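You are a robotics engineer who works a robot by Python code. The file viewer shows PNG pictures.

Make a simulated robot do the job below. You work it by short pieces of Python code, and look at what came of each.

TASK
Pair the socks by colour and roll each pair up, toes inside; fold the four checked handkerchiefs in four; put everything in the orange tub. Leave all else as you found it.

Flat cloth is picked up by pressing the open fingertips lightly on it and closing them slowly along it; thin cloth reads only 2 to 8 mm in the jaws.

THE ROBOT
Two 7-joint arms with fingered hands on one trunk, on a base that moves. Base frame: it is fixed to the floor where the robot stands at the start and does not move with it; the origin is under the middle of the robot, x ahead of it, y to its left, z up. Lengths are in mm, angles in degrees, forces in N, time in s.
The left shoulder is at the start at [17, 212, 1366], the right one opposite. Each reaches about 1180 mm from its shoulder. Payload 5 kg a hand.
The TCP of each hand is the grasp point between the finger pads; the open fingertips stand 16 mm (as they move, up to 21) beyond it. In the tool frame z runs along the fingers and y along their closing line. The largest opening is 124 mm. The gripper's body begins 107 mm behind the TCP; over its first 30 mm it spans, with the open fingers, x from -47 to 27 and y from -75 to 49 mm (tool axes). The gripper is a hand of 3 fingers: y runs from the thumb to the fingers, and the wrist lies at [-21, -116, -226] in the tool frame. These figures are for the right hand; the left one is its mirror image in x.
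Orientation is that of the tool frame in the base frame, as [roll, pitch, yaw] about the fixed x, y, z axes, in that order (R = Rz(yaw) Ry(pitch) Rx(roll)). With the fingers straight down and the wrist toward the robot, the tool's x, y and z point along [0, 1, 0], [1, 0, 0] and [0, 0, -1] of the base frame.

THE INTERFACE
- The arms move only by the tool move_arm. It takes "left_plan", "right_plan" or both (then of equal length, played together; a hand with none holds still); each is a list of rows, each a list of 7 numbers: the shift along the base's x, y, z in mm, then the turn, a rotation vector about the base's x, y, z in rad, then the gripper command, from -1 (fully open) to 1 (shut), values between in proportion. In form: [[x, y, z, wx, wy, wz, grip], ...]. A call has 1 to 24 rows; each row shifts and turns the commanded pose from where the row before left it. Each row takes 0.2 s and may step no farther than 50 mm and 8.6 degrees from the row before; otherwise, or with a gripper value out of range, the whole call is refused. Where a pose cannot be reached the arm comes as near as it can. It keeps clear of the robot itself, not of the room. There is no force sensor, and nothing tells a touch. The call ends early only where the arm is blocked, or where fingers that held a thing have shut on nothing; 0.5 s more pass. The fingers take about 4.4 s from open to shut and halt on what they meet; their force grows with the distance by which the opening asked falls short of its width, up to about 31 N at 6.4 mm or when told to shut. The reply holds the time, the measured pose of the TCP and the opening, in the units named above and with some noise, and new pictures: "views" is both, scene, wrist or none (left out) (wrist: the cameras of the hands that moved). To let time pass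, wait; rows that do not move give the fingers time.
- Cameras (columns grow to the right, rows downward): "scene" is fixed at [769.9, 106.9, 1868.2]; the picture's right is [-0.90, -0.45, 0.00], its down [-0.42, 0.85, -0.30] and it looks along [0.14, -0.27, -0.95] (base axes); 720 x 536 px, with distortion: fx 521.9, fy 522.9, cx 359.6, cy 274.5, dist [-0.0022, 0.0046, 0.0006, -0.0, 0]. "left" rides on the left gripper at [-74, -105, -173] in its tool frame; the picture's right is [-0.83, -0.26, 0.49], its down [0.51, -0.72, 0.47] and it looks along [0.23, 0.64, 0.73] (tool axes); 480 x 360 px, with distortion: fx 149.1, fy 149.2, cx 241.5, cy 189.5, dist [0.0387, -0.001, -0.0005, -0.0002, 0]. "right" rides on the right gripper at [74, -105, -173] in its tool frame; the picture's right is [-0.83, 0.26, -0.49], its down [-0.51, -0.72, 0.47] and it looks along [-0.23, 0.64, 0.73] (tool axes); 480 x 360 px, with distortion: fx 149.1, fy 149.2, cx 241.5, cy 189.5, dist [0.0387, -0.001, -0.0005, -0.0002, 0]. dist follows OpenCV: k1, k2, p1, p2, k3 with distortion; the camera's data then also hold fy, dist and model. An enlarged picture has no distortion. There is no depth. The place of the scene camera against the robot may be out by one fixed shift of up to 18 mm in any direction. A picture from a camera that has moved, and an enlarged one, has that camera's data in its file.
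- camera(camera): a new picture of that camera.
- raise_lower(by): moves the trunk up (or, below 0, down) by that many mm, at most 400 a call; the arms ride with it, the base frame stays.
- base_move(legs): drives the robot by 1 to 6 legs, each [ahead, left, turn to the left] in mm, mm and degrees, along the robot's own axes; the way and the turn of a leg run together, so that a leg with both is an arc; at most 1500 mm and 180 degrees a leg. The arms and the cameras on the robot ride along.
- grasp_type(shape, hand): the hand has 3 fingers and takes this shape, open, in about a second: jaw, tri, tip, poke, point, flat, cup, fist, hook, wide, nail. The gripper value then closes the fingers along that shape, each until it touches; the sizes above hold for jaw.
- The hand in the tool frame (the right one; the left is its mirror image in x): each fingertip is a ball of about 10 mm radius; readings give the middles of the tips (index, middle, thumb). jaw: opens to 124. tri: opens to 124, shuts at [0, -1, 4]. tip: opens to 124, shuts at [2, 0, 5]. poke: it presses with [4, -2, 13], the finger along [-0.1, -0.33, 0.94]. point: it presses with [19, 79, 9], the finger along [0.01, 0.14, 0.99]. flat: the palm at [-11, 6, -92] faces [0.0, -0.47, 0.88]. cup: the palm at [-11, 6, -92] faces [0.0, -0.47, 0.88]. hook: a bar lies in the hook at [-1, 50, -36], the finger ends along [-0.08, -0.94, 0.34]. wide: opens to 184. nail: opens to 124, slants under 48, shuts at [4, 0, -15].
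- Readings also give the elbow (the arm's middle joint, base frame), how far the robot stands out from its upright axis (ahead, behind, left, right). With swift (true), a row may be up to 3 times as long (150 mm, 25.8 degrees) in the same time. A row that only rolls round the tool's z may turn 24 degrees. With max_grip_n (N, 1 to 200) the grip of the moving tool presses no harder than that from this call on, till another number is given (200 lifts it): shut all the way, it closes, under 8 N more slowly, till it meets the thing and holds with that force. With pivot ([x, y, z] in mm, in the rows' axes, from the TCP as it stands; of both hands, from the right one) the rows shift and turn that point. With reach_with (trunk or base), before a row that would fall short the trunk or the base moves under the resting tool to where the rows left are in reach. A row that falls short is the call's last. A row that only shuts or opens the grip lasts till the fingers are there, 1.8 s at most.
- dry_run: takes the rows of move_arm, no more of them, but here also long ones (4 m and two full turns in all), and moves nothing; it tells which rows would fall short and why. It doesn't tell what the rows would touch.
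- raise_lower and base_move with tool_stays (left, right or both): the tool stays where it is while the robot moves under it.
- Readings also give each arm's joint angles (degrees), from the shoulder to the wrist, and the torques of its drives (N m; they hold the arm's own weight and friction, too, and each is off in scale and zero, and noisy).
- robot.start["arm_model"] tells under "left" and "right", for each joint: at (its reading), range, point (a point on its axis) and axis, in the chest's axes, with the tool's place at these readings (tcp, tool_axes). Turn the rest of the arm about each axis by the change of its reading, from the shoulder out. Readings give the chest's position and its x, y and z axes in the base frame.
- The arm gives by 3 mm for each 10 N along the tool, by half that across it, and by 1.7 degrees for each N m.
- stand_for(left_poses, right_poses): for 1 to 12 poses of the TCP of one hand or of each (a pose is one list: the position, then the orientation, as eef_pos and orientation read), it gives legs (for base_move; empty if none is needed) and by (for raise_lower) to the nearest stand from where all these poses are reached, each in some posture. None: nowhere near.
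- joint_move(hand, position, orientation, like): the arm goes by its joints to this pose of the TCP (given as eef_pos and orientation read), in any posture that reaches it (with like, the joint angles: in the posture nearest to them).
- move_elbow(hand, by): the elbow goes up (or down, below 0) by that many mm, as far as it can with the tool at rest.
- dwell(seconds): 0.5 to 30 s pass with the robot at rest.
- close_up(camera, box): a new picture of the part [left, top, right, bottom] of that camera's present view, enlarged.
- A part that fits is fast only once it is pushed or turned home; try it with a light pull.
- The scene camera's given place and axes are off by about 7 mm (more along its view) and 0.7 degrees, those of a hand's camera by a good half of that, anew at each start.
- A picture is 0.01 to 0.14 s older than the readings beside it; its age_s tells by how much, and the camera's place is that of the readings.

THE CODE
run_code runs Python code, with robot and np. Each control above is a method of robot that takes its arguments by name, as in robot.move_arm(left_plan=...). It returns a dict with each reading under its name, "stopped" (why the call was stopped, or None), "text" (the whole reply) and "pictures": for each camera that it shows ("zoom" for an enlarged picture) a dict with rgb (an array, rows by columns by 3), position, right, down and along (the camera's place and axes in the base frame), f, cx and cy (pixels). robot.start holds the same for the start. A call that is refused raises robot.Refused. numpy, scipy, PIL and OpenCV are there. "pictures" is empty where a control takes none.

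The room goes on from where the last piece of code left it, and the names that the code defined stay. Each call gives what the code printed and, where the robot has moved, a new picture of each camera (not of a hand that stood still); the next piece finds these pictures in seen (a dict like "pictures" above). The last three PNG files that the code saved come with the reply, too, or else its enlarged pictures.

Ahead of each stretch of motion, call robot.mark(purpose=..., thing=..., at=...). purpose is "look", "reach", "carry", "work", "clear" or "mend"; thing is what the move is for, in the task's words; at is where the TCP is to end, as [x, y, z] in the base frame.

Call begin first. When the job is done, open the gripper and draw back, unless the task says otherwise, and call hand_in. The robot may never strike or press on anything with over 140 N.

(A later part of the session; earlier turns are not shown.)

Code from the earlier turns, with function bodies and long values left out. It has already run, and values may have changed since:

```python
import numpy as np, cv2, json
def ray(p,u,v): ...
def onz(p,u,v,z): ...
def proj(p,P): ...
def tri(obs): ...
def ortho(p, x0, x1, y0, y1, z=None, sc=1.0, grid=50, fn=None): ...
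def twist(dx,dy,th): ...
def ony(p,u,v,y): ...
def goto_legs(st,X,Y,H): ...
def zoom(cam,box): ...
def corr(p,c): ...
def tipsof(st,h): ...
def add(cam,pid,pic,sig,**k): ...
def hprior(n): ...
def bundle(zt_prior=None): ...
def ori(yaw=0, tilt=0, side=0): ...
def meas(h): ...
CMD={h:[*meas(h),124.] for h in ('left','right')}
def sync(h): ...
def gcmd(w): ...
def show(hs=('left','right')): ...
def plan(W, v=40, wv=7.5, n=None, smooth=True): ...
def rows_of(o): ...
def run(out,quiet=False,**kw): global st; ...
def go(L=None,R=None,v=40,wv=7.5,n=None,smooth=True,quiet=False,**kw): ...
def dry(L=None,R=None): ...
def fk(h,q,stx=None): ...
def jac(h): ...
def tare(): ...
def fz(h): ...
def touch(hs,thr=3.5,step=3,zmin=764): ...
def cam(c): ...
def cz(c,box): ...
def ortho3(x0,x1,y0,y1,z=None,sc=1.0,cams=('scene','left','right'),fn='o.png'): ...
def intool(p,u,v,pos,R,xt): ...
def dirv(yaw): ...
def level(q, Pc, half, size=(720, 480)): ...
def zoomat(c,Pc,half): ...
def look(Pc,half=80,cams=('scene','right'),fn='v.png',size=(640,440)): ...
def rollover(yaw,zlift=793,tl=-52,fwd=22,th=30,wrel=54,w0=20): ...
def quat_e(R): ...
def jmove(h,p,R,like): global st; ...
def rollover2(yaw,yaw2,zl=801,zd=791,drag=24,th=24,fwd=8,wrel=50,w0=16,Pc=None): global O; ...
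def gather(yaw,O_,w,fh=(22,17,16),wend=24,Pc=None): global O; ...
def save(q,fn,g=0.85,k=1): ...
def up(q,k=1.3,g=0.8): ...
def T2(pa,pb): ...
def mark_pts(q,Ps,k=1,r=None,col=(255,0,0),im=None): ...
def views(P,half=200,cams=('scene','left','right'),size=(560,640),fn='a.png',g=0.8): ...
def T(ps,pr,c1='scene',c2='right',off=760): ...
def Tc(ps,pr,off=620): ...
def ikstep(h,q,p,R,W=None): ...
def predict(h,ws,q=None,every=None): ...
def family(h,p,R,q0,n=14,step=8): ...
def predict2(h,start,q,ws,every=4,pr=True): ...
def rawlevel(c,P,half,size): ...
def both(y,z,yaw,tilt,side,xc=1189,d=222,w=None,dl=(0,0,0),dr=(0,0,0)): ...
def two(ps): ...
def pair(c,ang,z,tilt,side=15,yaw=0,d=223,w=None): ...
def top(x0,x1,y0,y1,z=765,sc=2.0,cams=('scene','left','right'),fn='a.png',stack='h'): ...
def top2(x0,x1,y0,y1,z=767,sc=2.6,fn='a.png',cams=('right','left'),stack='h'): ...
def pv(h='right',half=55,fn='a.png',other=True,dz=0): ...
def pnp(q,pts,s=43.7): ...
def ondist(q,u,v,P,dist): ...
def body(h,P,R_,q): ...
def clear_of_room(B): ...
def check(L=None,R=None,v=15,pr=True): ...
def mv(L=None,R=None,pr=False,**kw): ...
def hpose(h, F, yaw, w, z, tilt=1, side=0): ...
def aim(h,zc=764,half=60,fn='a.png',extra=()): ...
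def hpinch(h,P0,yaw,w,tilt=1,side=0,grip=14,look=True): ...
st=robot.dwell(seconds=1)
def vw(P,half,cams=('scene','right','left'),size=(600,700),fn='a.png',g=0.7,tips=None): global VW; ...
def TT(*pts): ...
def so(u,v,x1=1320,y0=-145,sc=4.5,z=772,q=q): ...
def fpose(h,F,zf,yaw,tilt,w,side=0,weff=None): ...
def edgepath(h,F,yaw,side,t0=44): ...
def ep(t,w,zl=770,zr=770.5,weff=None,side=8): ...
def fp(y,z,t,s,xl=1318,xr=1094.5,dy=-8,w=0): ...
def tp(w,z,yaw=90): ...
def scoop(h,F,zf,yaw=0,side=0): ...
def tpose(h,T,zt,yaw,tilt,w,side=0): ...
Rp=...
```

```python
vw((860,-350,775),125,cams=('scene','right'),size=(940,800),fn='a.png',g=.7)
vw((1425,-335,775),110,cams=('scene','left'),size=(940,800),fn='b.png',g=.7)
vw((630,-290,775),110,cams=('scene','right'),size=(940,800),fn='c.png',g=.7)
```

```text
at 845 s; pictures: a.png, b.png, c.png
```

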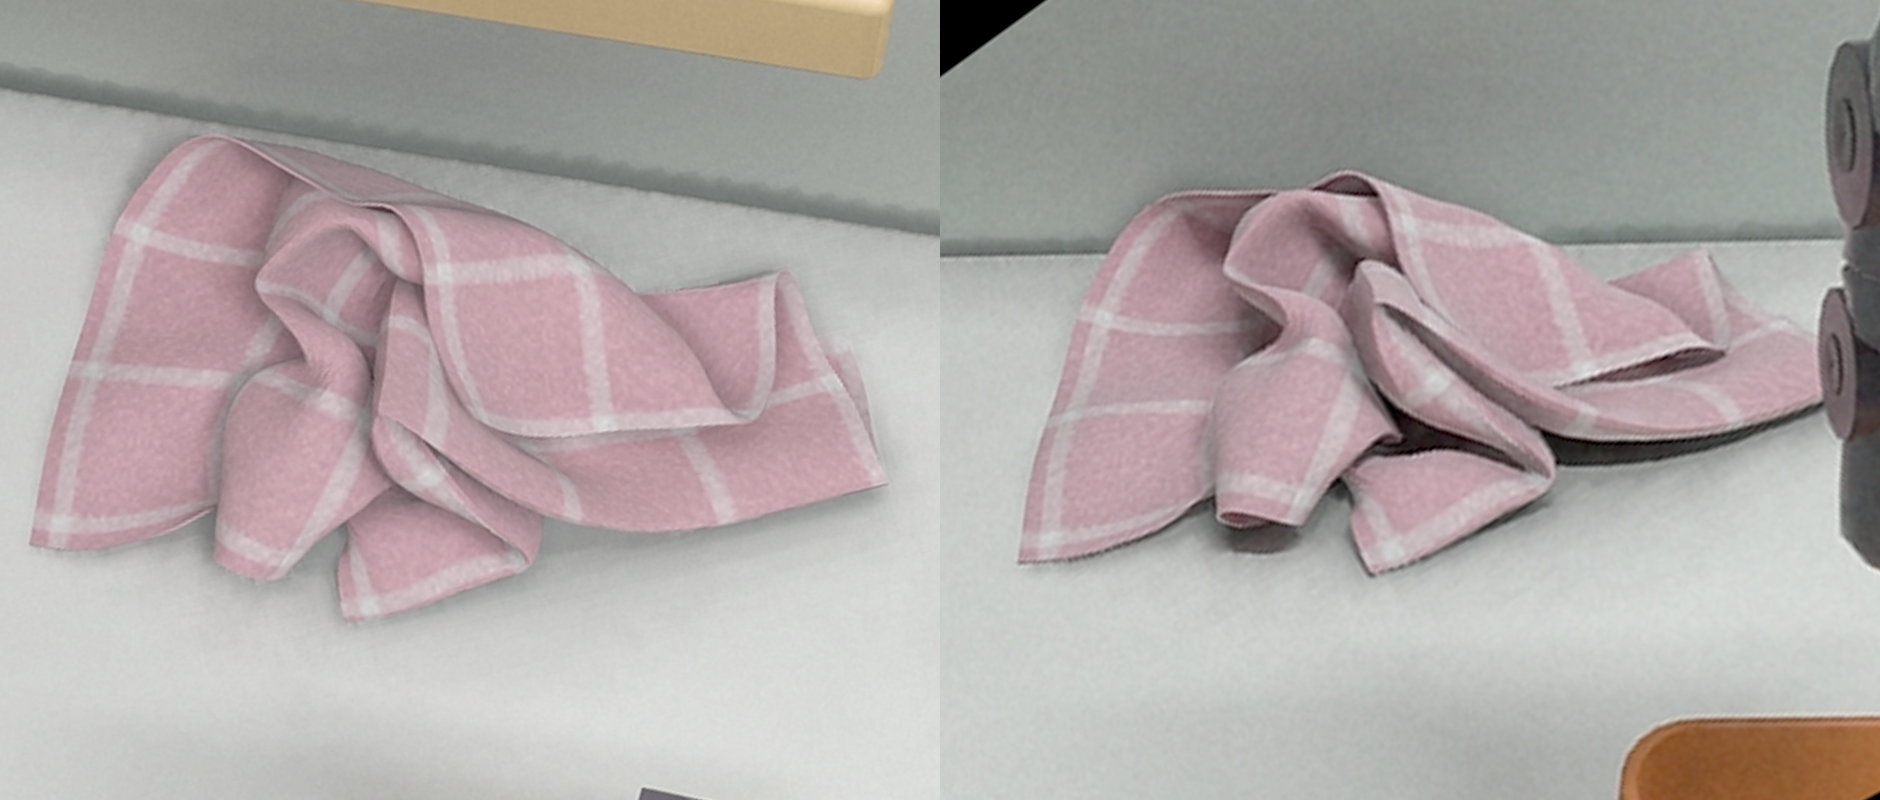

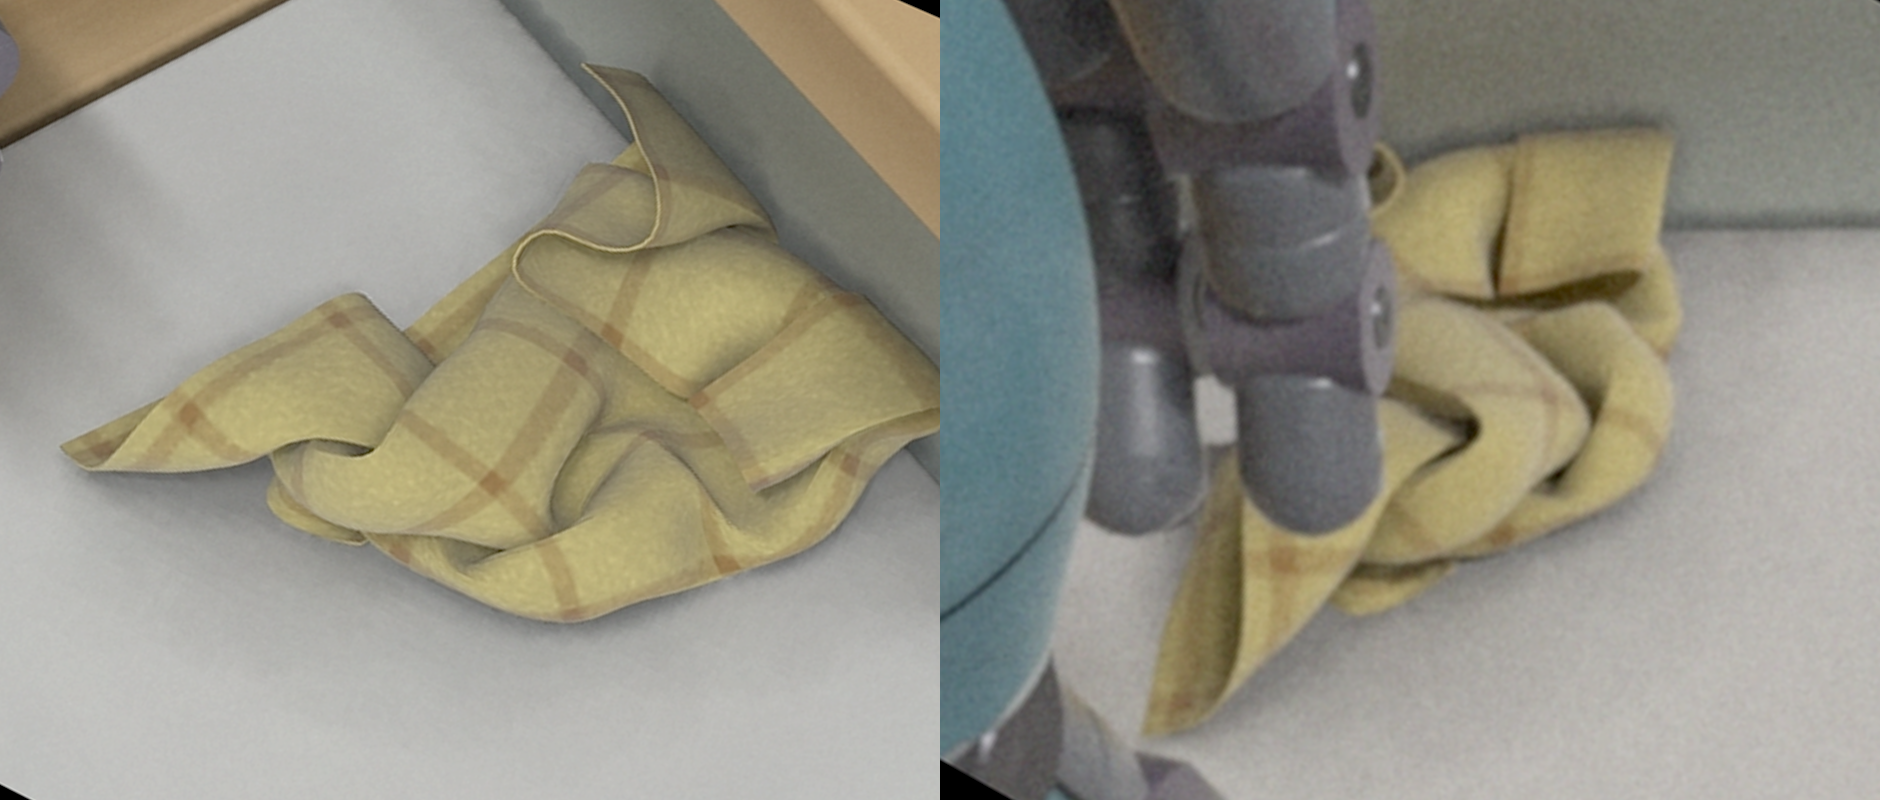

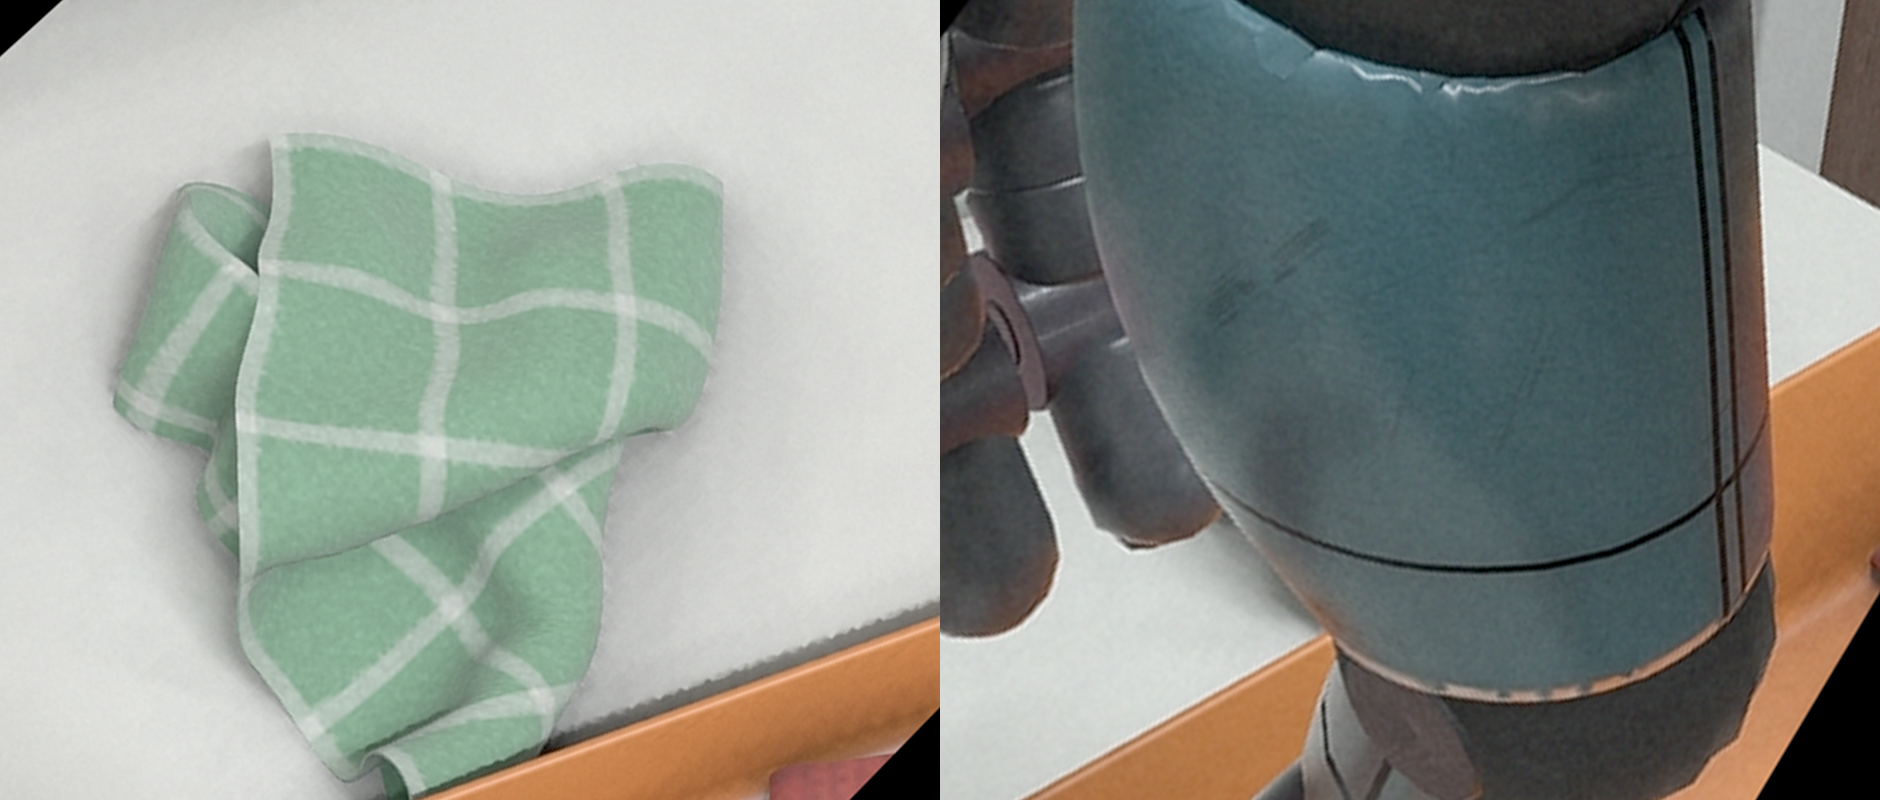

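```python
top2(830,1000,-380,-250,z=763,sc=5.4,cams=('scene','right'))
vw((880,-300,768),45,cams=('scene','right'),size=(940,800),fn='b.png',g=.7)
```

```text
at 845 s; pictures: a.png, b.png
```

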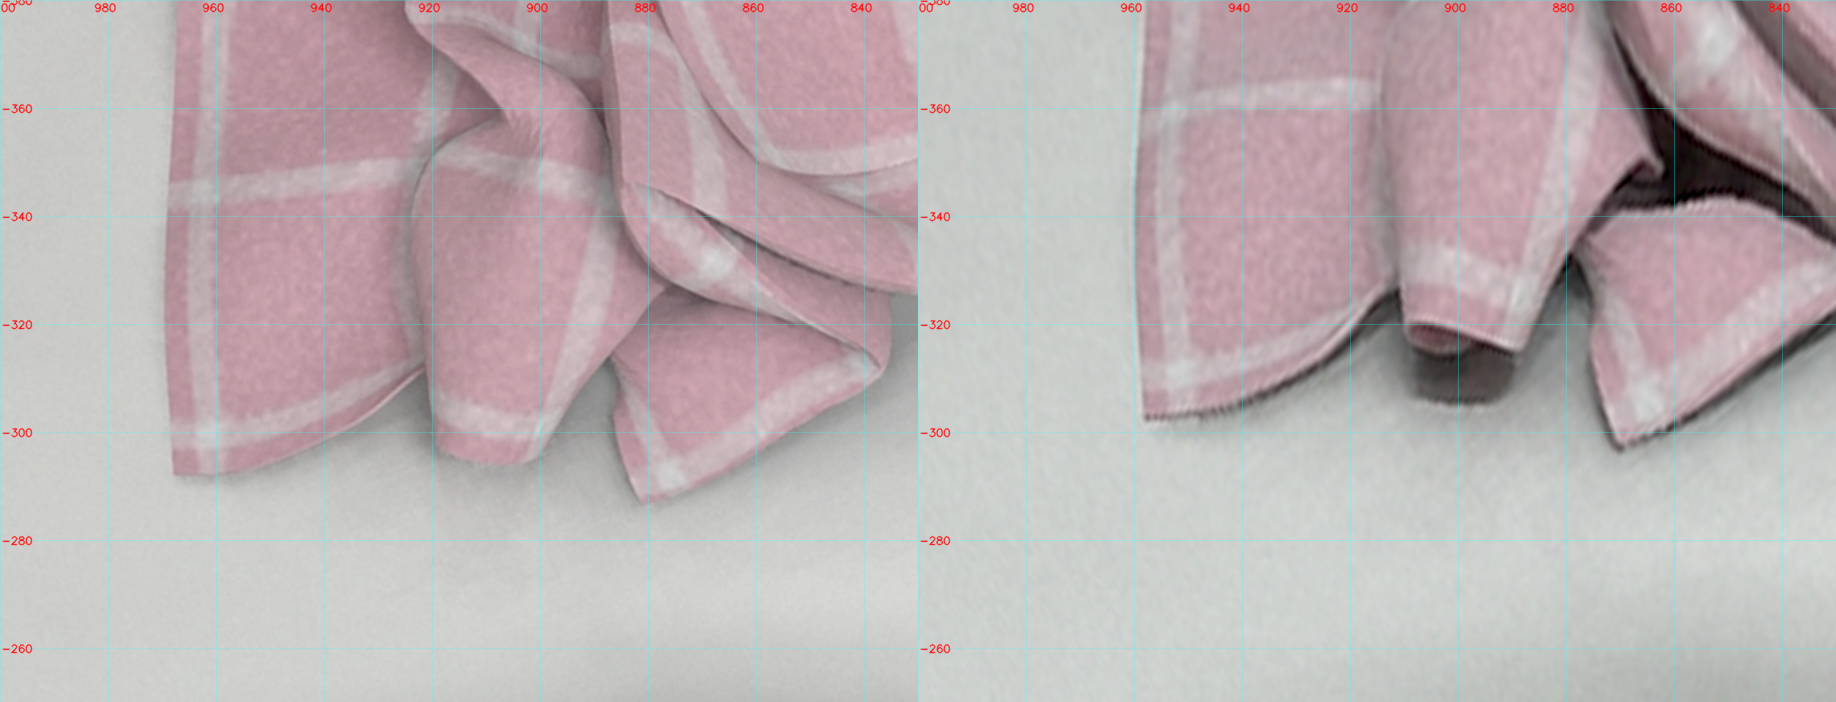

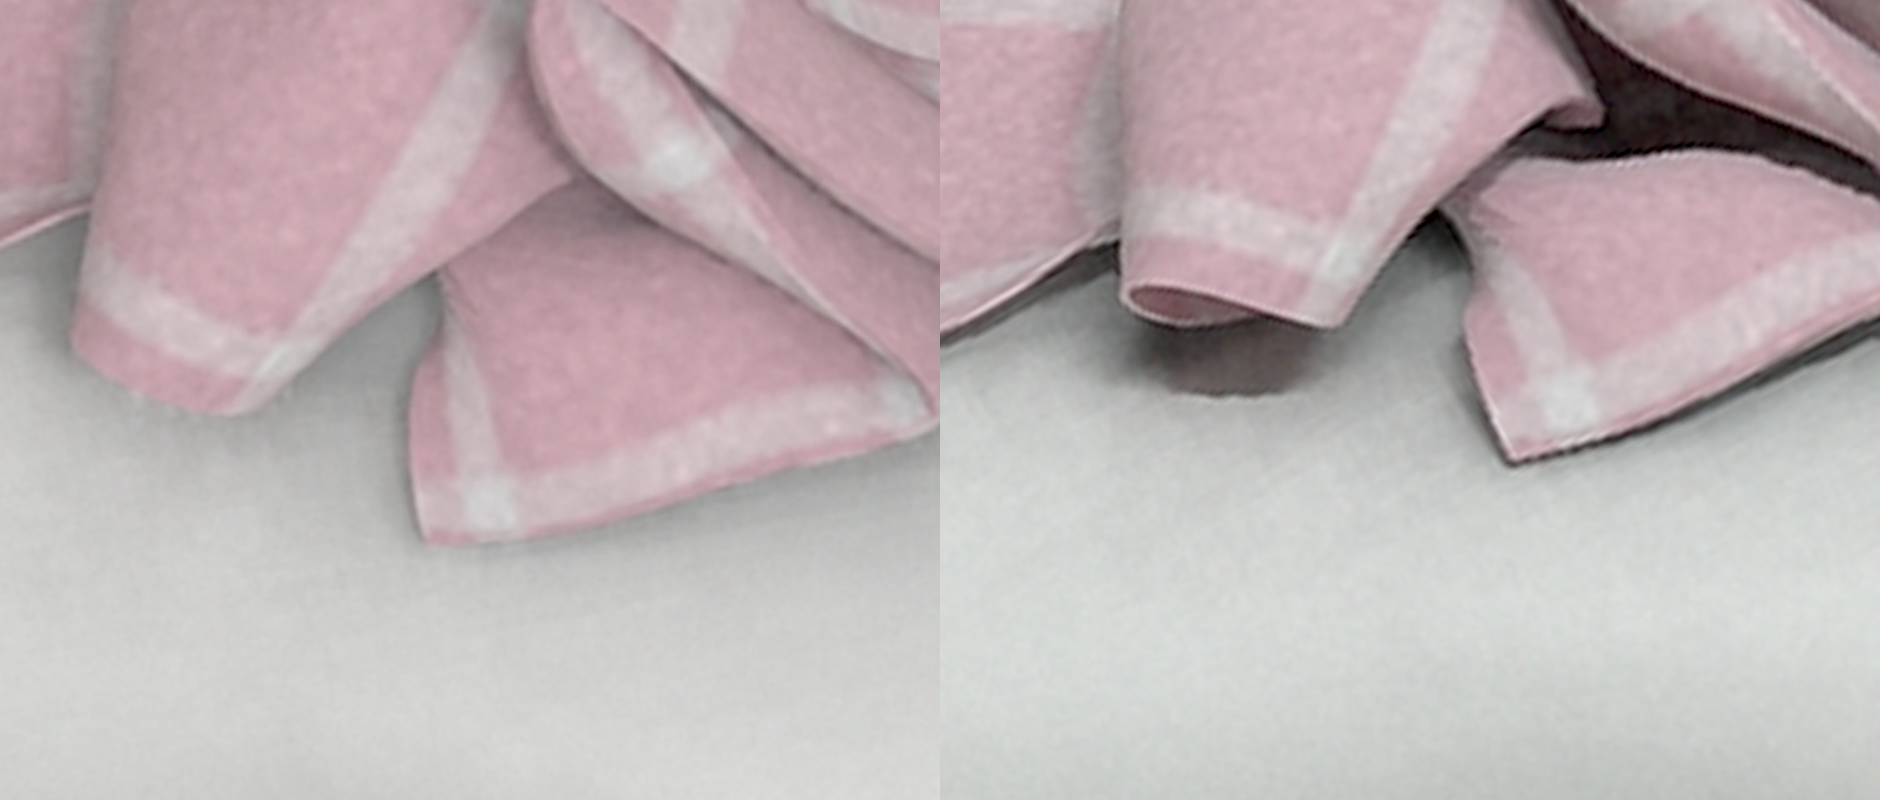

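```python
robot.mark(purpose='reach',thing='pink handkerchief',at=[866,-310,775])
for h in ('right','left'):
    r=robot.grasp_type(shape='poke',hand=h); print(h,r[h+'_fingertips'],r[h+'_grip_width'],r[h+'_eef_pos']); CMD[h][2]=124
```

```text
right [[3.4, 4.3, 5.9], [-12.7, -3.2, -53.6], [19.1, -1.2, -42.5]] 0.0 [790.5, -129.5, 915.6]
left [[-4.0, 3.8, 4.8], [12.7, -4.5, -51.8], [-15.4, 0.7, -45.0]] 0.0 [1450.2, -171.7, 891.2]
at 848 s; pictures: scene, right, left
```

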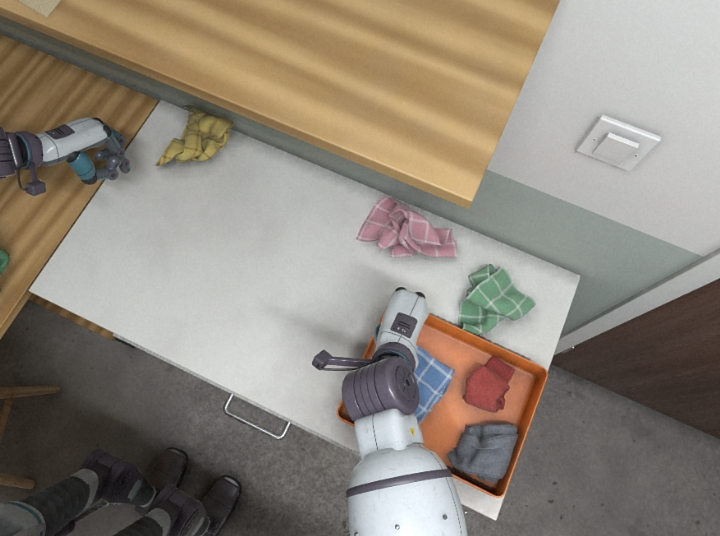

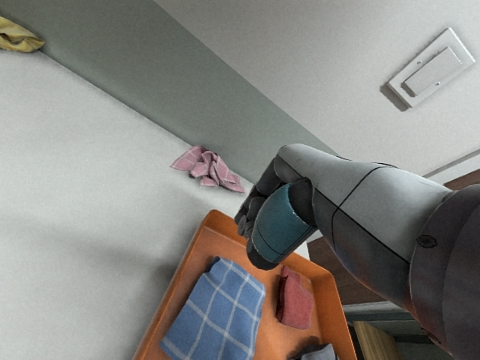

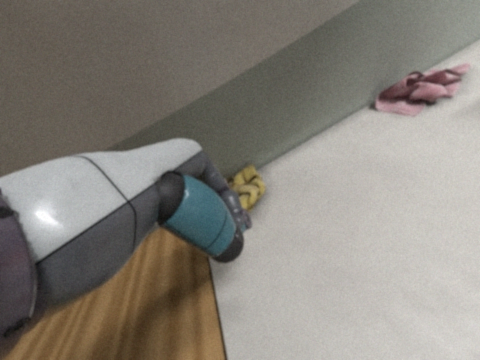

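```python
def ppose(h,P,z,yaw,tilt=22,side=0):
    m=1 if h=='right' else -1; R_=ori(yaw,tilt,side); e=np.array([1,-2,0.]) if h=='left' else np.array([0,0,0.])
    return (np.array([P[0],P[1],z])-R_.apply([3.7*m,4,5.4])-e,R_,124)
L0=[ppose('left',(1180,-240),880,-22,16,10),ppose('left',(950,-308),805,-35,22,10)]
R0=[ppose('right',(840,-250),880,3,18,-8),ppose('right',(866,-306),800,5,22,-14)]
L1=[ppose('left',(950,-313),772,-35,22,10),ppose('left',(1130,-230),772,-25,22,8),ppose('left',(1310,105),770,-20,22,8)]
R1=[ppose('right',(866,-312),773,5,22,-14),ppose('right',(925,-215),773,45,20,-6),ppose('right',(1085,105),770,62,20,0)]
check(L=L0+L1,R=R0+R1)
mv(L=L0,R=R0,pr=True)
top2(830,1000,-380,-250,z=763,sc=3.6,cams=('scene','right','left'))
vw((905,-305,780),75,fn='b.png')
print(tipsof(st,'left')[0],tipsof(st,'right')[0])
```

```text
l OK  end [1, 56, -51, 127, -32, -34, 78] margin [67, 30, 63, 17, 132, 74, 94] j6 -41.0 -15.0 step 2.8 err 0.0 room 66
r BAD end [31, 65, -73, 121, 36, -9, 4] margin [80, 70, 15, 23, 93, 68, 121] j6 -47.0 22.0 step 15.3 err 0.0001 room 4
arms apart 68 tcp dist 95..661 end 236
l OK  end [65, 9, -84, 64, 24, -20, 49] margin [105, 32, 63, 34, 132, 74, 111] j6 -41.0 -20.0 step 3.2 err 0.0 room 73
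r OK  end [39, 49, -46, 81, 44, -16, 28] margin [87, 72, 101, 28, 120, 68, 121] j6 -47.0 -16.0 step 1.4 err 0.0001 room 32
arms apart 68 tcp dist 95..661 end 95
l t 852.0 p [955.2, -305.9, 808.2] err [-0.7, -1.7, 0.4] rot [0.4, 0.4, 0.4] w 0.0 low 796.3 tq [42.15, -3.3, 15.21, 6.56, -0.47, 1.4] q [65, 9, -83, 64, 25, -20, 49]
r t 852.0 p [860.7, -301.3, 802.6] err [0.0, -0.2, 0.1] rot [-0.2, -0.1, -0.1] w 0.0 low 790.2 tq [29.32, 21.97, 15.78, 8.35, 0.26, 1.8] q [38, 48, -46, 81, 44, -16, 28]
[ 949.83854389 -305.11014023  806.29713113] [ 866.15305787 -302.99389313  800.23253598]
at 852 s; pictures: scene, right, left, a.png, b.png
```

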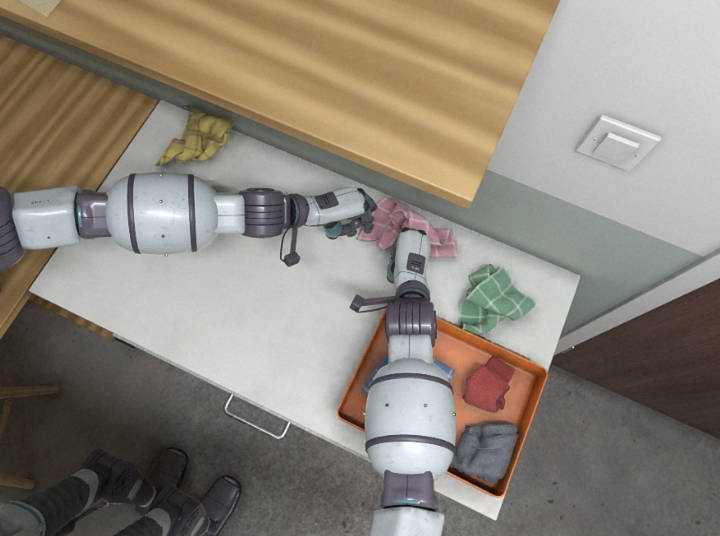

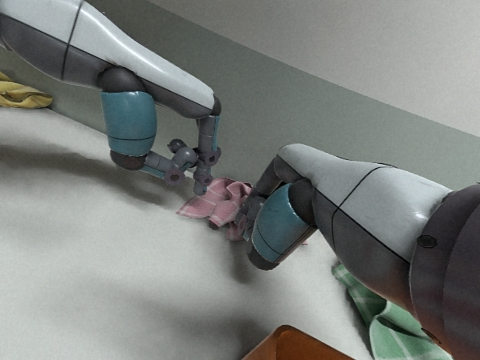

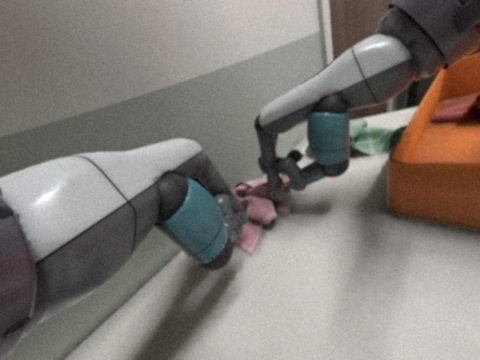

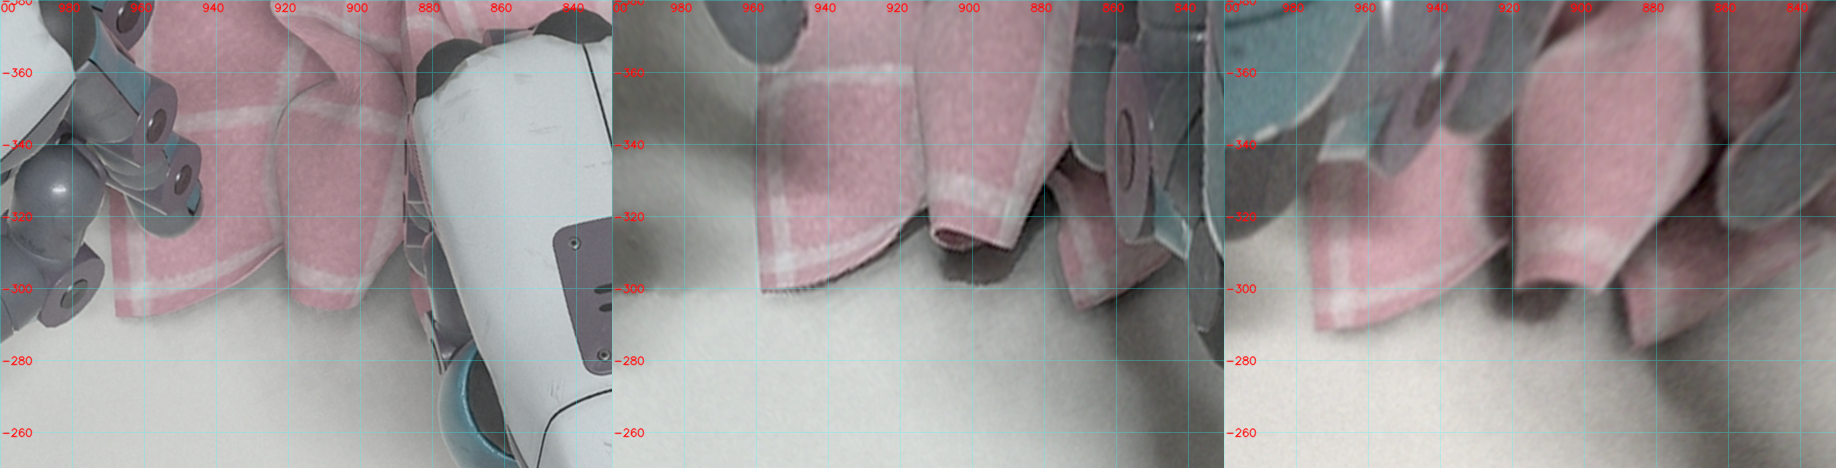

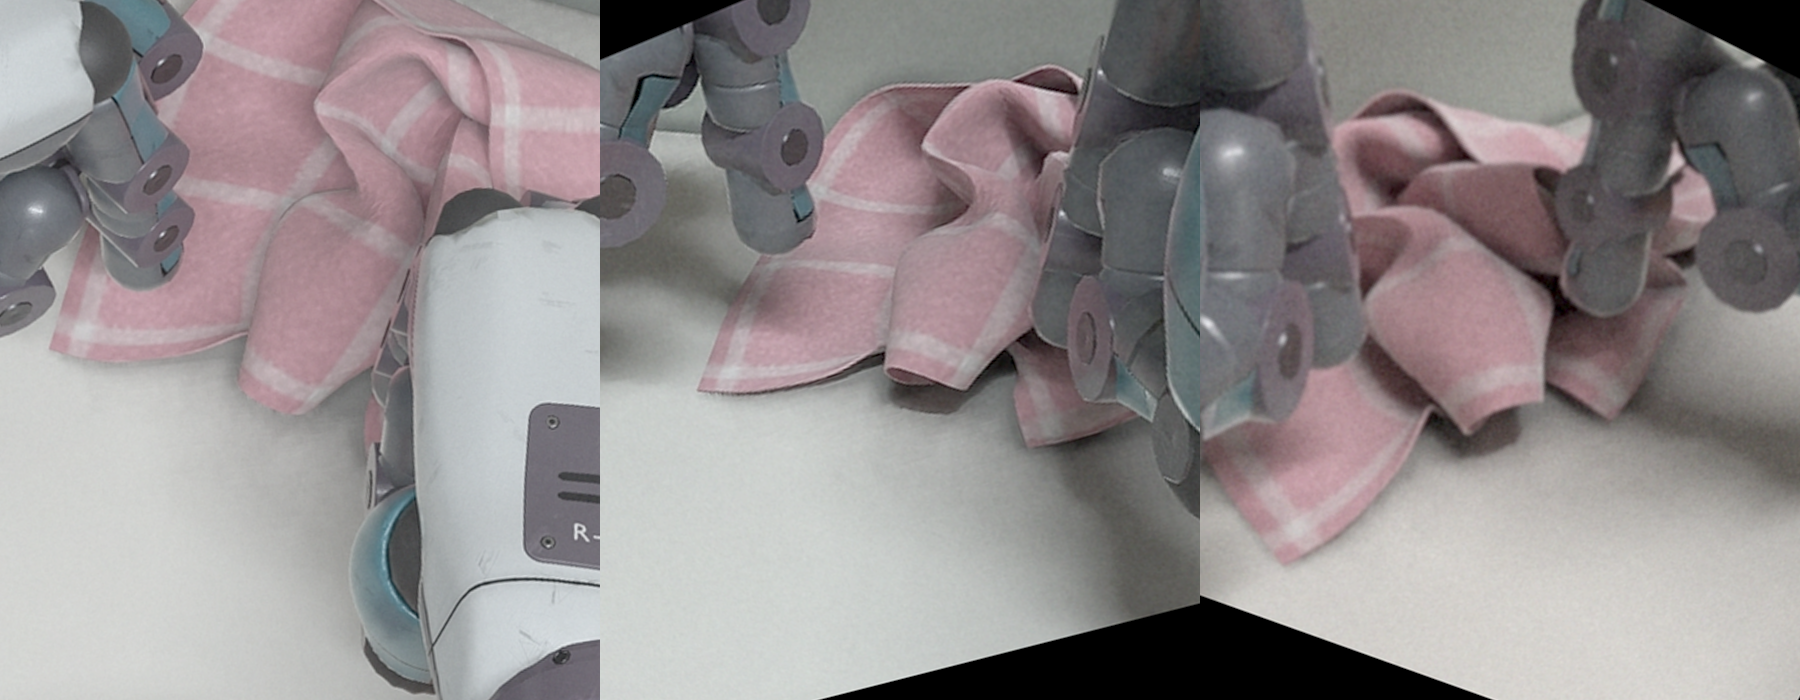

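```python
tare()
mv(L=[ppose('left',(953,-312),785,-35,22,10),ppose('left',(953,-312),771.5,-35,22,10)],R=[ppose('right',(861,-311),787,5,21,-12),ppose('right',(861,-311),773,5,20,-10)],n=[2,3])
print(fz('left'),fz('right'),tipsof(st,'left')[0],tipsof(st,'right')[0])
vw((905,-305,775),75,fn='b.png')
```

```text
l t 854.2 p [959.0, -310.2, 775.3] err [0.1, -2.0, 1.0] rot [0.5, 0.3, 0.3] w 0.0 low 763.4 tq [42.63, -5.0, 15.31, 6.34, -0.45, 1.57] q [64, 7, -84, 58, 25, -16, 48]
r t 854.2 p [856.3, -306.2, 776.6] err [0.3, -0.1, 0.6] rot [-0.2, -0.2, 0.1] w 0.0 low 763.5 tq [27.15, 20.88, 14.3, 8.6, 0.17, 1.11] q [38, 46, -44, 78, 39, -19, 28]
-0.6 2.9 [ 953.64081445 -309.40597992  773.39247218] [ 862.11598746 -306.52381451  773.4679984 ]
at 854 s; pictures: scene, right, left, b.png
```

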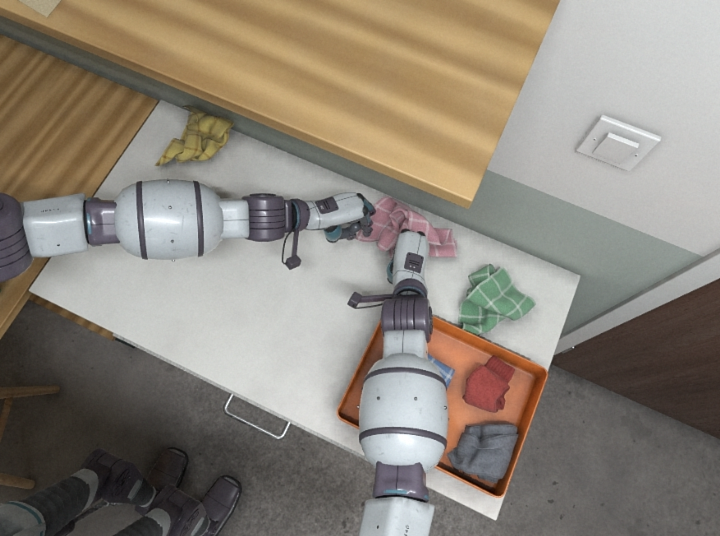

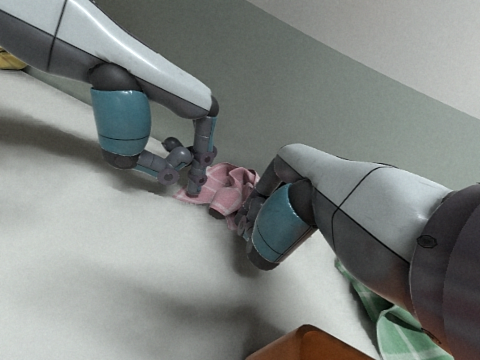

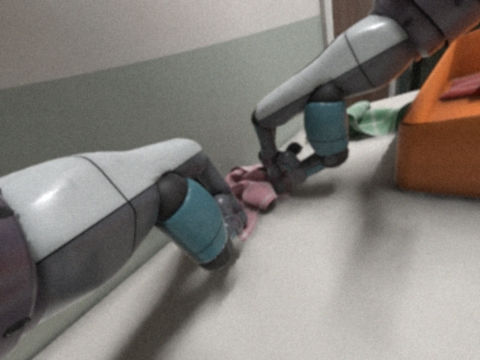

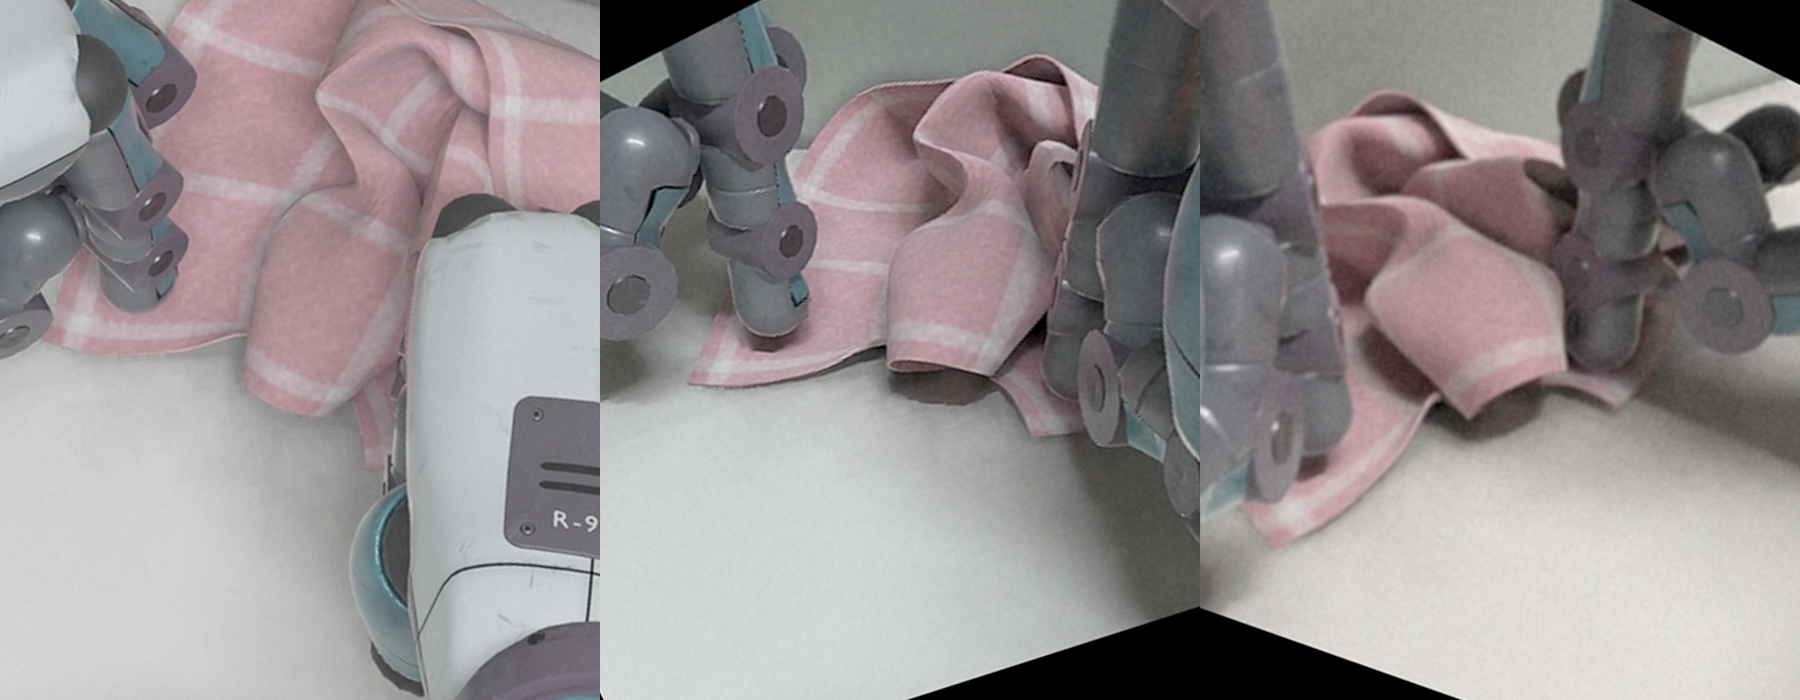

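```python
go(L=[ppose('left',(953,-314),766,-35,22,10)],R=[ppose('right',(861,-311),770.5,5,20,-10)],n=[2])
print(fz('left'),fz('right'),tipsof(st,'left')[0],tipsof(st,'right')[0],st['left_fingertips'][0],st['right_fingertips'][0])
L1=[ppose('left',(1075,-275),766,-28,18,8),ppose('left',(1215,-95),765.5,-18,14,8),ppose('left',(1308,102),765,-10,14,8)]
R1=[ppose('right',(925,-238),770,25,12,-2),ppose('right',(1005,-70),769,50,8,5),ppose('right',(1084,98),767.5,60,8,5)]
check(L=L1,R=R1)
```

```text
l t 855.1 p [958.9, -311.7, 769.4] err [0.0, -1.5, 0.6] rot [0.6, 0.4, 0.3] w 0.0 low 757.5 tq [42.19, -5.36, 15.75, 6.93, -0.5, 1.43] q [64, 7, -84, 57, 26, -15, 48]
r t 855.1 p [856.5, -306.6, 776.3] err [0.5, -0.5, 2.8] rot [-0.2, -0.2, 0.1] w 0.0 low 764.0 tq [24.98, 21.42, 12.34, 7.1, 0.15, 0.45] q [38, 46, -44, 78, 39, -19, 28]
-0.5 6.4 [ 953.53821093 -310.9039164   767.50066619] [ 862.74071753 -305.20303182  773.96078546] [-4.3, 1.5, 3.5] [5.9, -1.6, 3.0]
l OK  end [14, 56, -64, 129, -24, -52, 83] margin [80, 30, 63, 15, 139, 63, 89] j6 -52.0 -15.0 step 2.4 err 0.0001 room 63
r OK  end [27, 61, -65, 125, 26, -31, 11] margin [93, 68, 80, 19, 115, 84, 144] j6 -31.0 -19.0 step 1.9 err 0.0 room 12
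arms apart 68 tcp dist 103..234 end 234
at 855 s; pictures: scene, left
```

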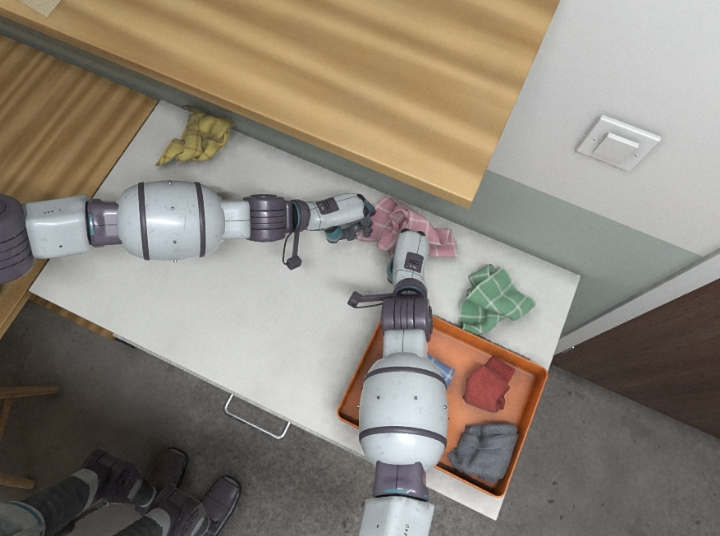

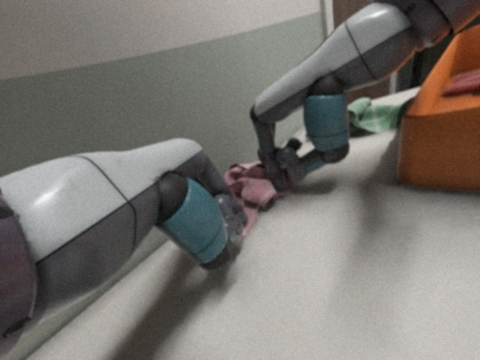

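```python
go(L=[ppose('left',(953,-314),762.8,-35,22,10)],n=[1])
print(fz('left'),fz('right'),tipsof(st,'left')[0],st['left_fingertips'][0])
vw((950,-310,768),35,fn='b.png')
```

```text
l t 855.9 p [959.2, -312.0, 768.6] err [0.3, -1.8, 3.0] rot [0.3, 0.6, 0.3] w 0.0 low 756.7 tq [39.77, -3.65, 12.79, 5.7, -0.64, 0.91] q [64, 7, -84, 57, 26, -14, 48]
3.4 6.3 [ 953.83281287 -311.20702695  766.71466288] [-4.3, 1.5, 3.5]
at 856 s; pictures: scene, b.png
```

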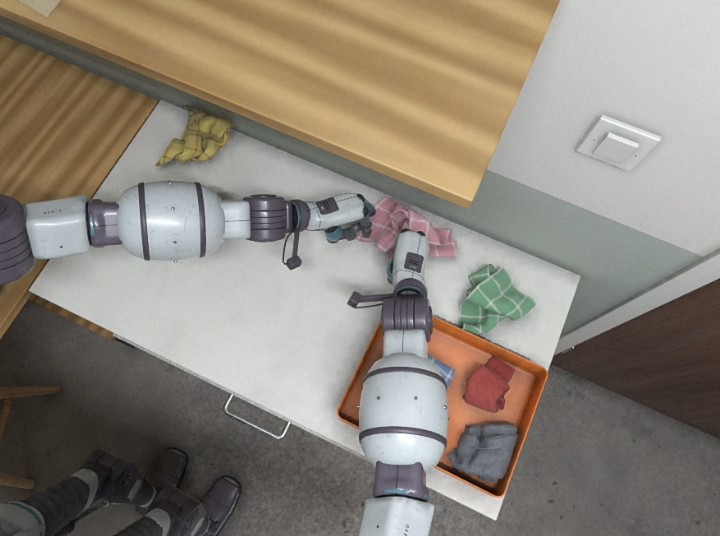

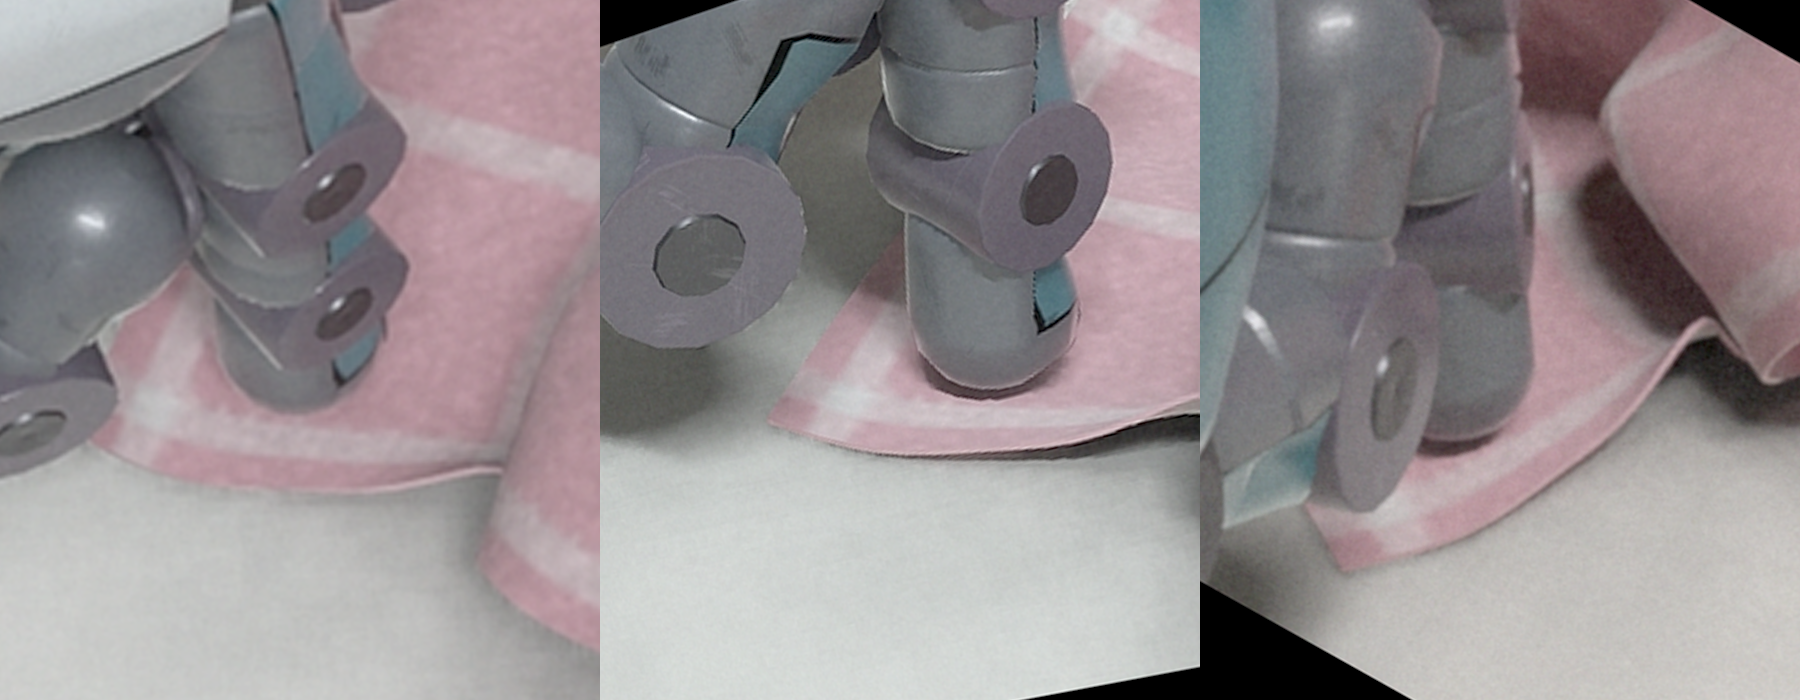

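```python
robot.mark(purpose='work',thing='pink handkerchief',at=[1084,98,770])
mv(L=[ppose('left',(1075,-275),763,-28,18,8),ppose('left',(1170,-165),763.3,-22,16,8)],R=[ppose('right',(925,-238),770,25,12,-2),ppose('right',(975,-140),769,42,9,3)],v=22)
print(tipsof(st,'left')[0],tipsof(st,'right')[0])
top2(780,1240,-420,-100,z=766,sc=2.0,cams=('scene','right'))
vw((1040,-230,770),170,fn='b.png')
```

```text
l t 859.4 p [1174.7, -162.0, 769.6] err [-0.3, -2.1, 2.8] rot [-0.1, 0.5, 0.2] w 0.0 low 756.4 tq [29.41, 6.6, 14.65, 8.54, -0.8, 0.79] q [46, 34, -71, 99, 5, -39, 61]
r t 859.4 p [970.0, -138.8, 775.2] err [0.8, -0.1, 1.3] rot [-0.2, 0.1, -0.0] w 0.0 low 764.0 tq [24.39, 19.51, 14.81, 6.75, 0.16, 0.95] q [44, 57, -66, 101, 49, -26, 6]
[1169.12867036 -160.46068667  766.35488052] [ 968.77939693 -126.9437203   773.96762023]
at 859 s; pictures: scene, right, left, a.png, b.png
```

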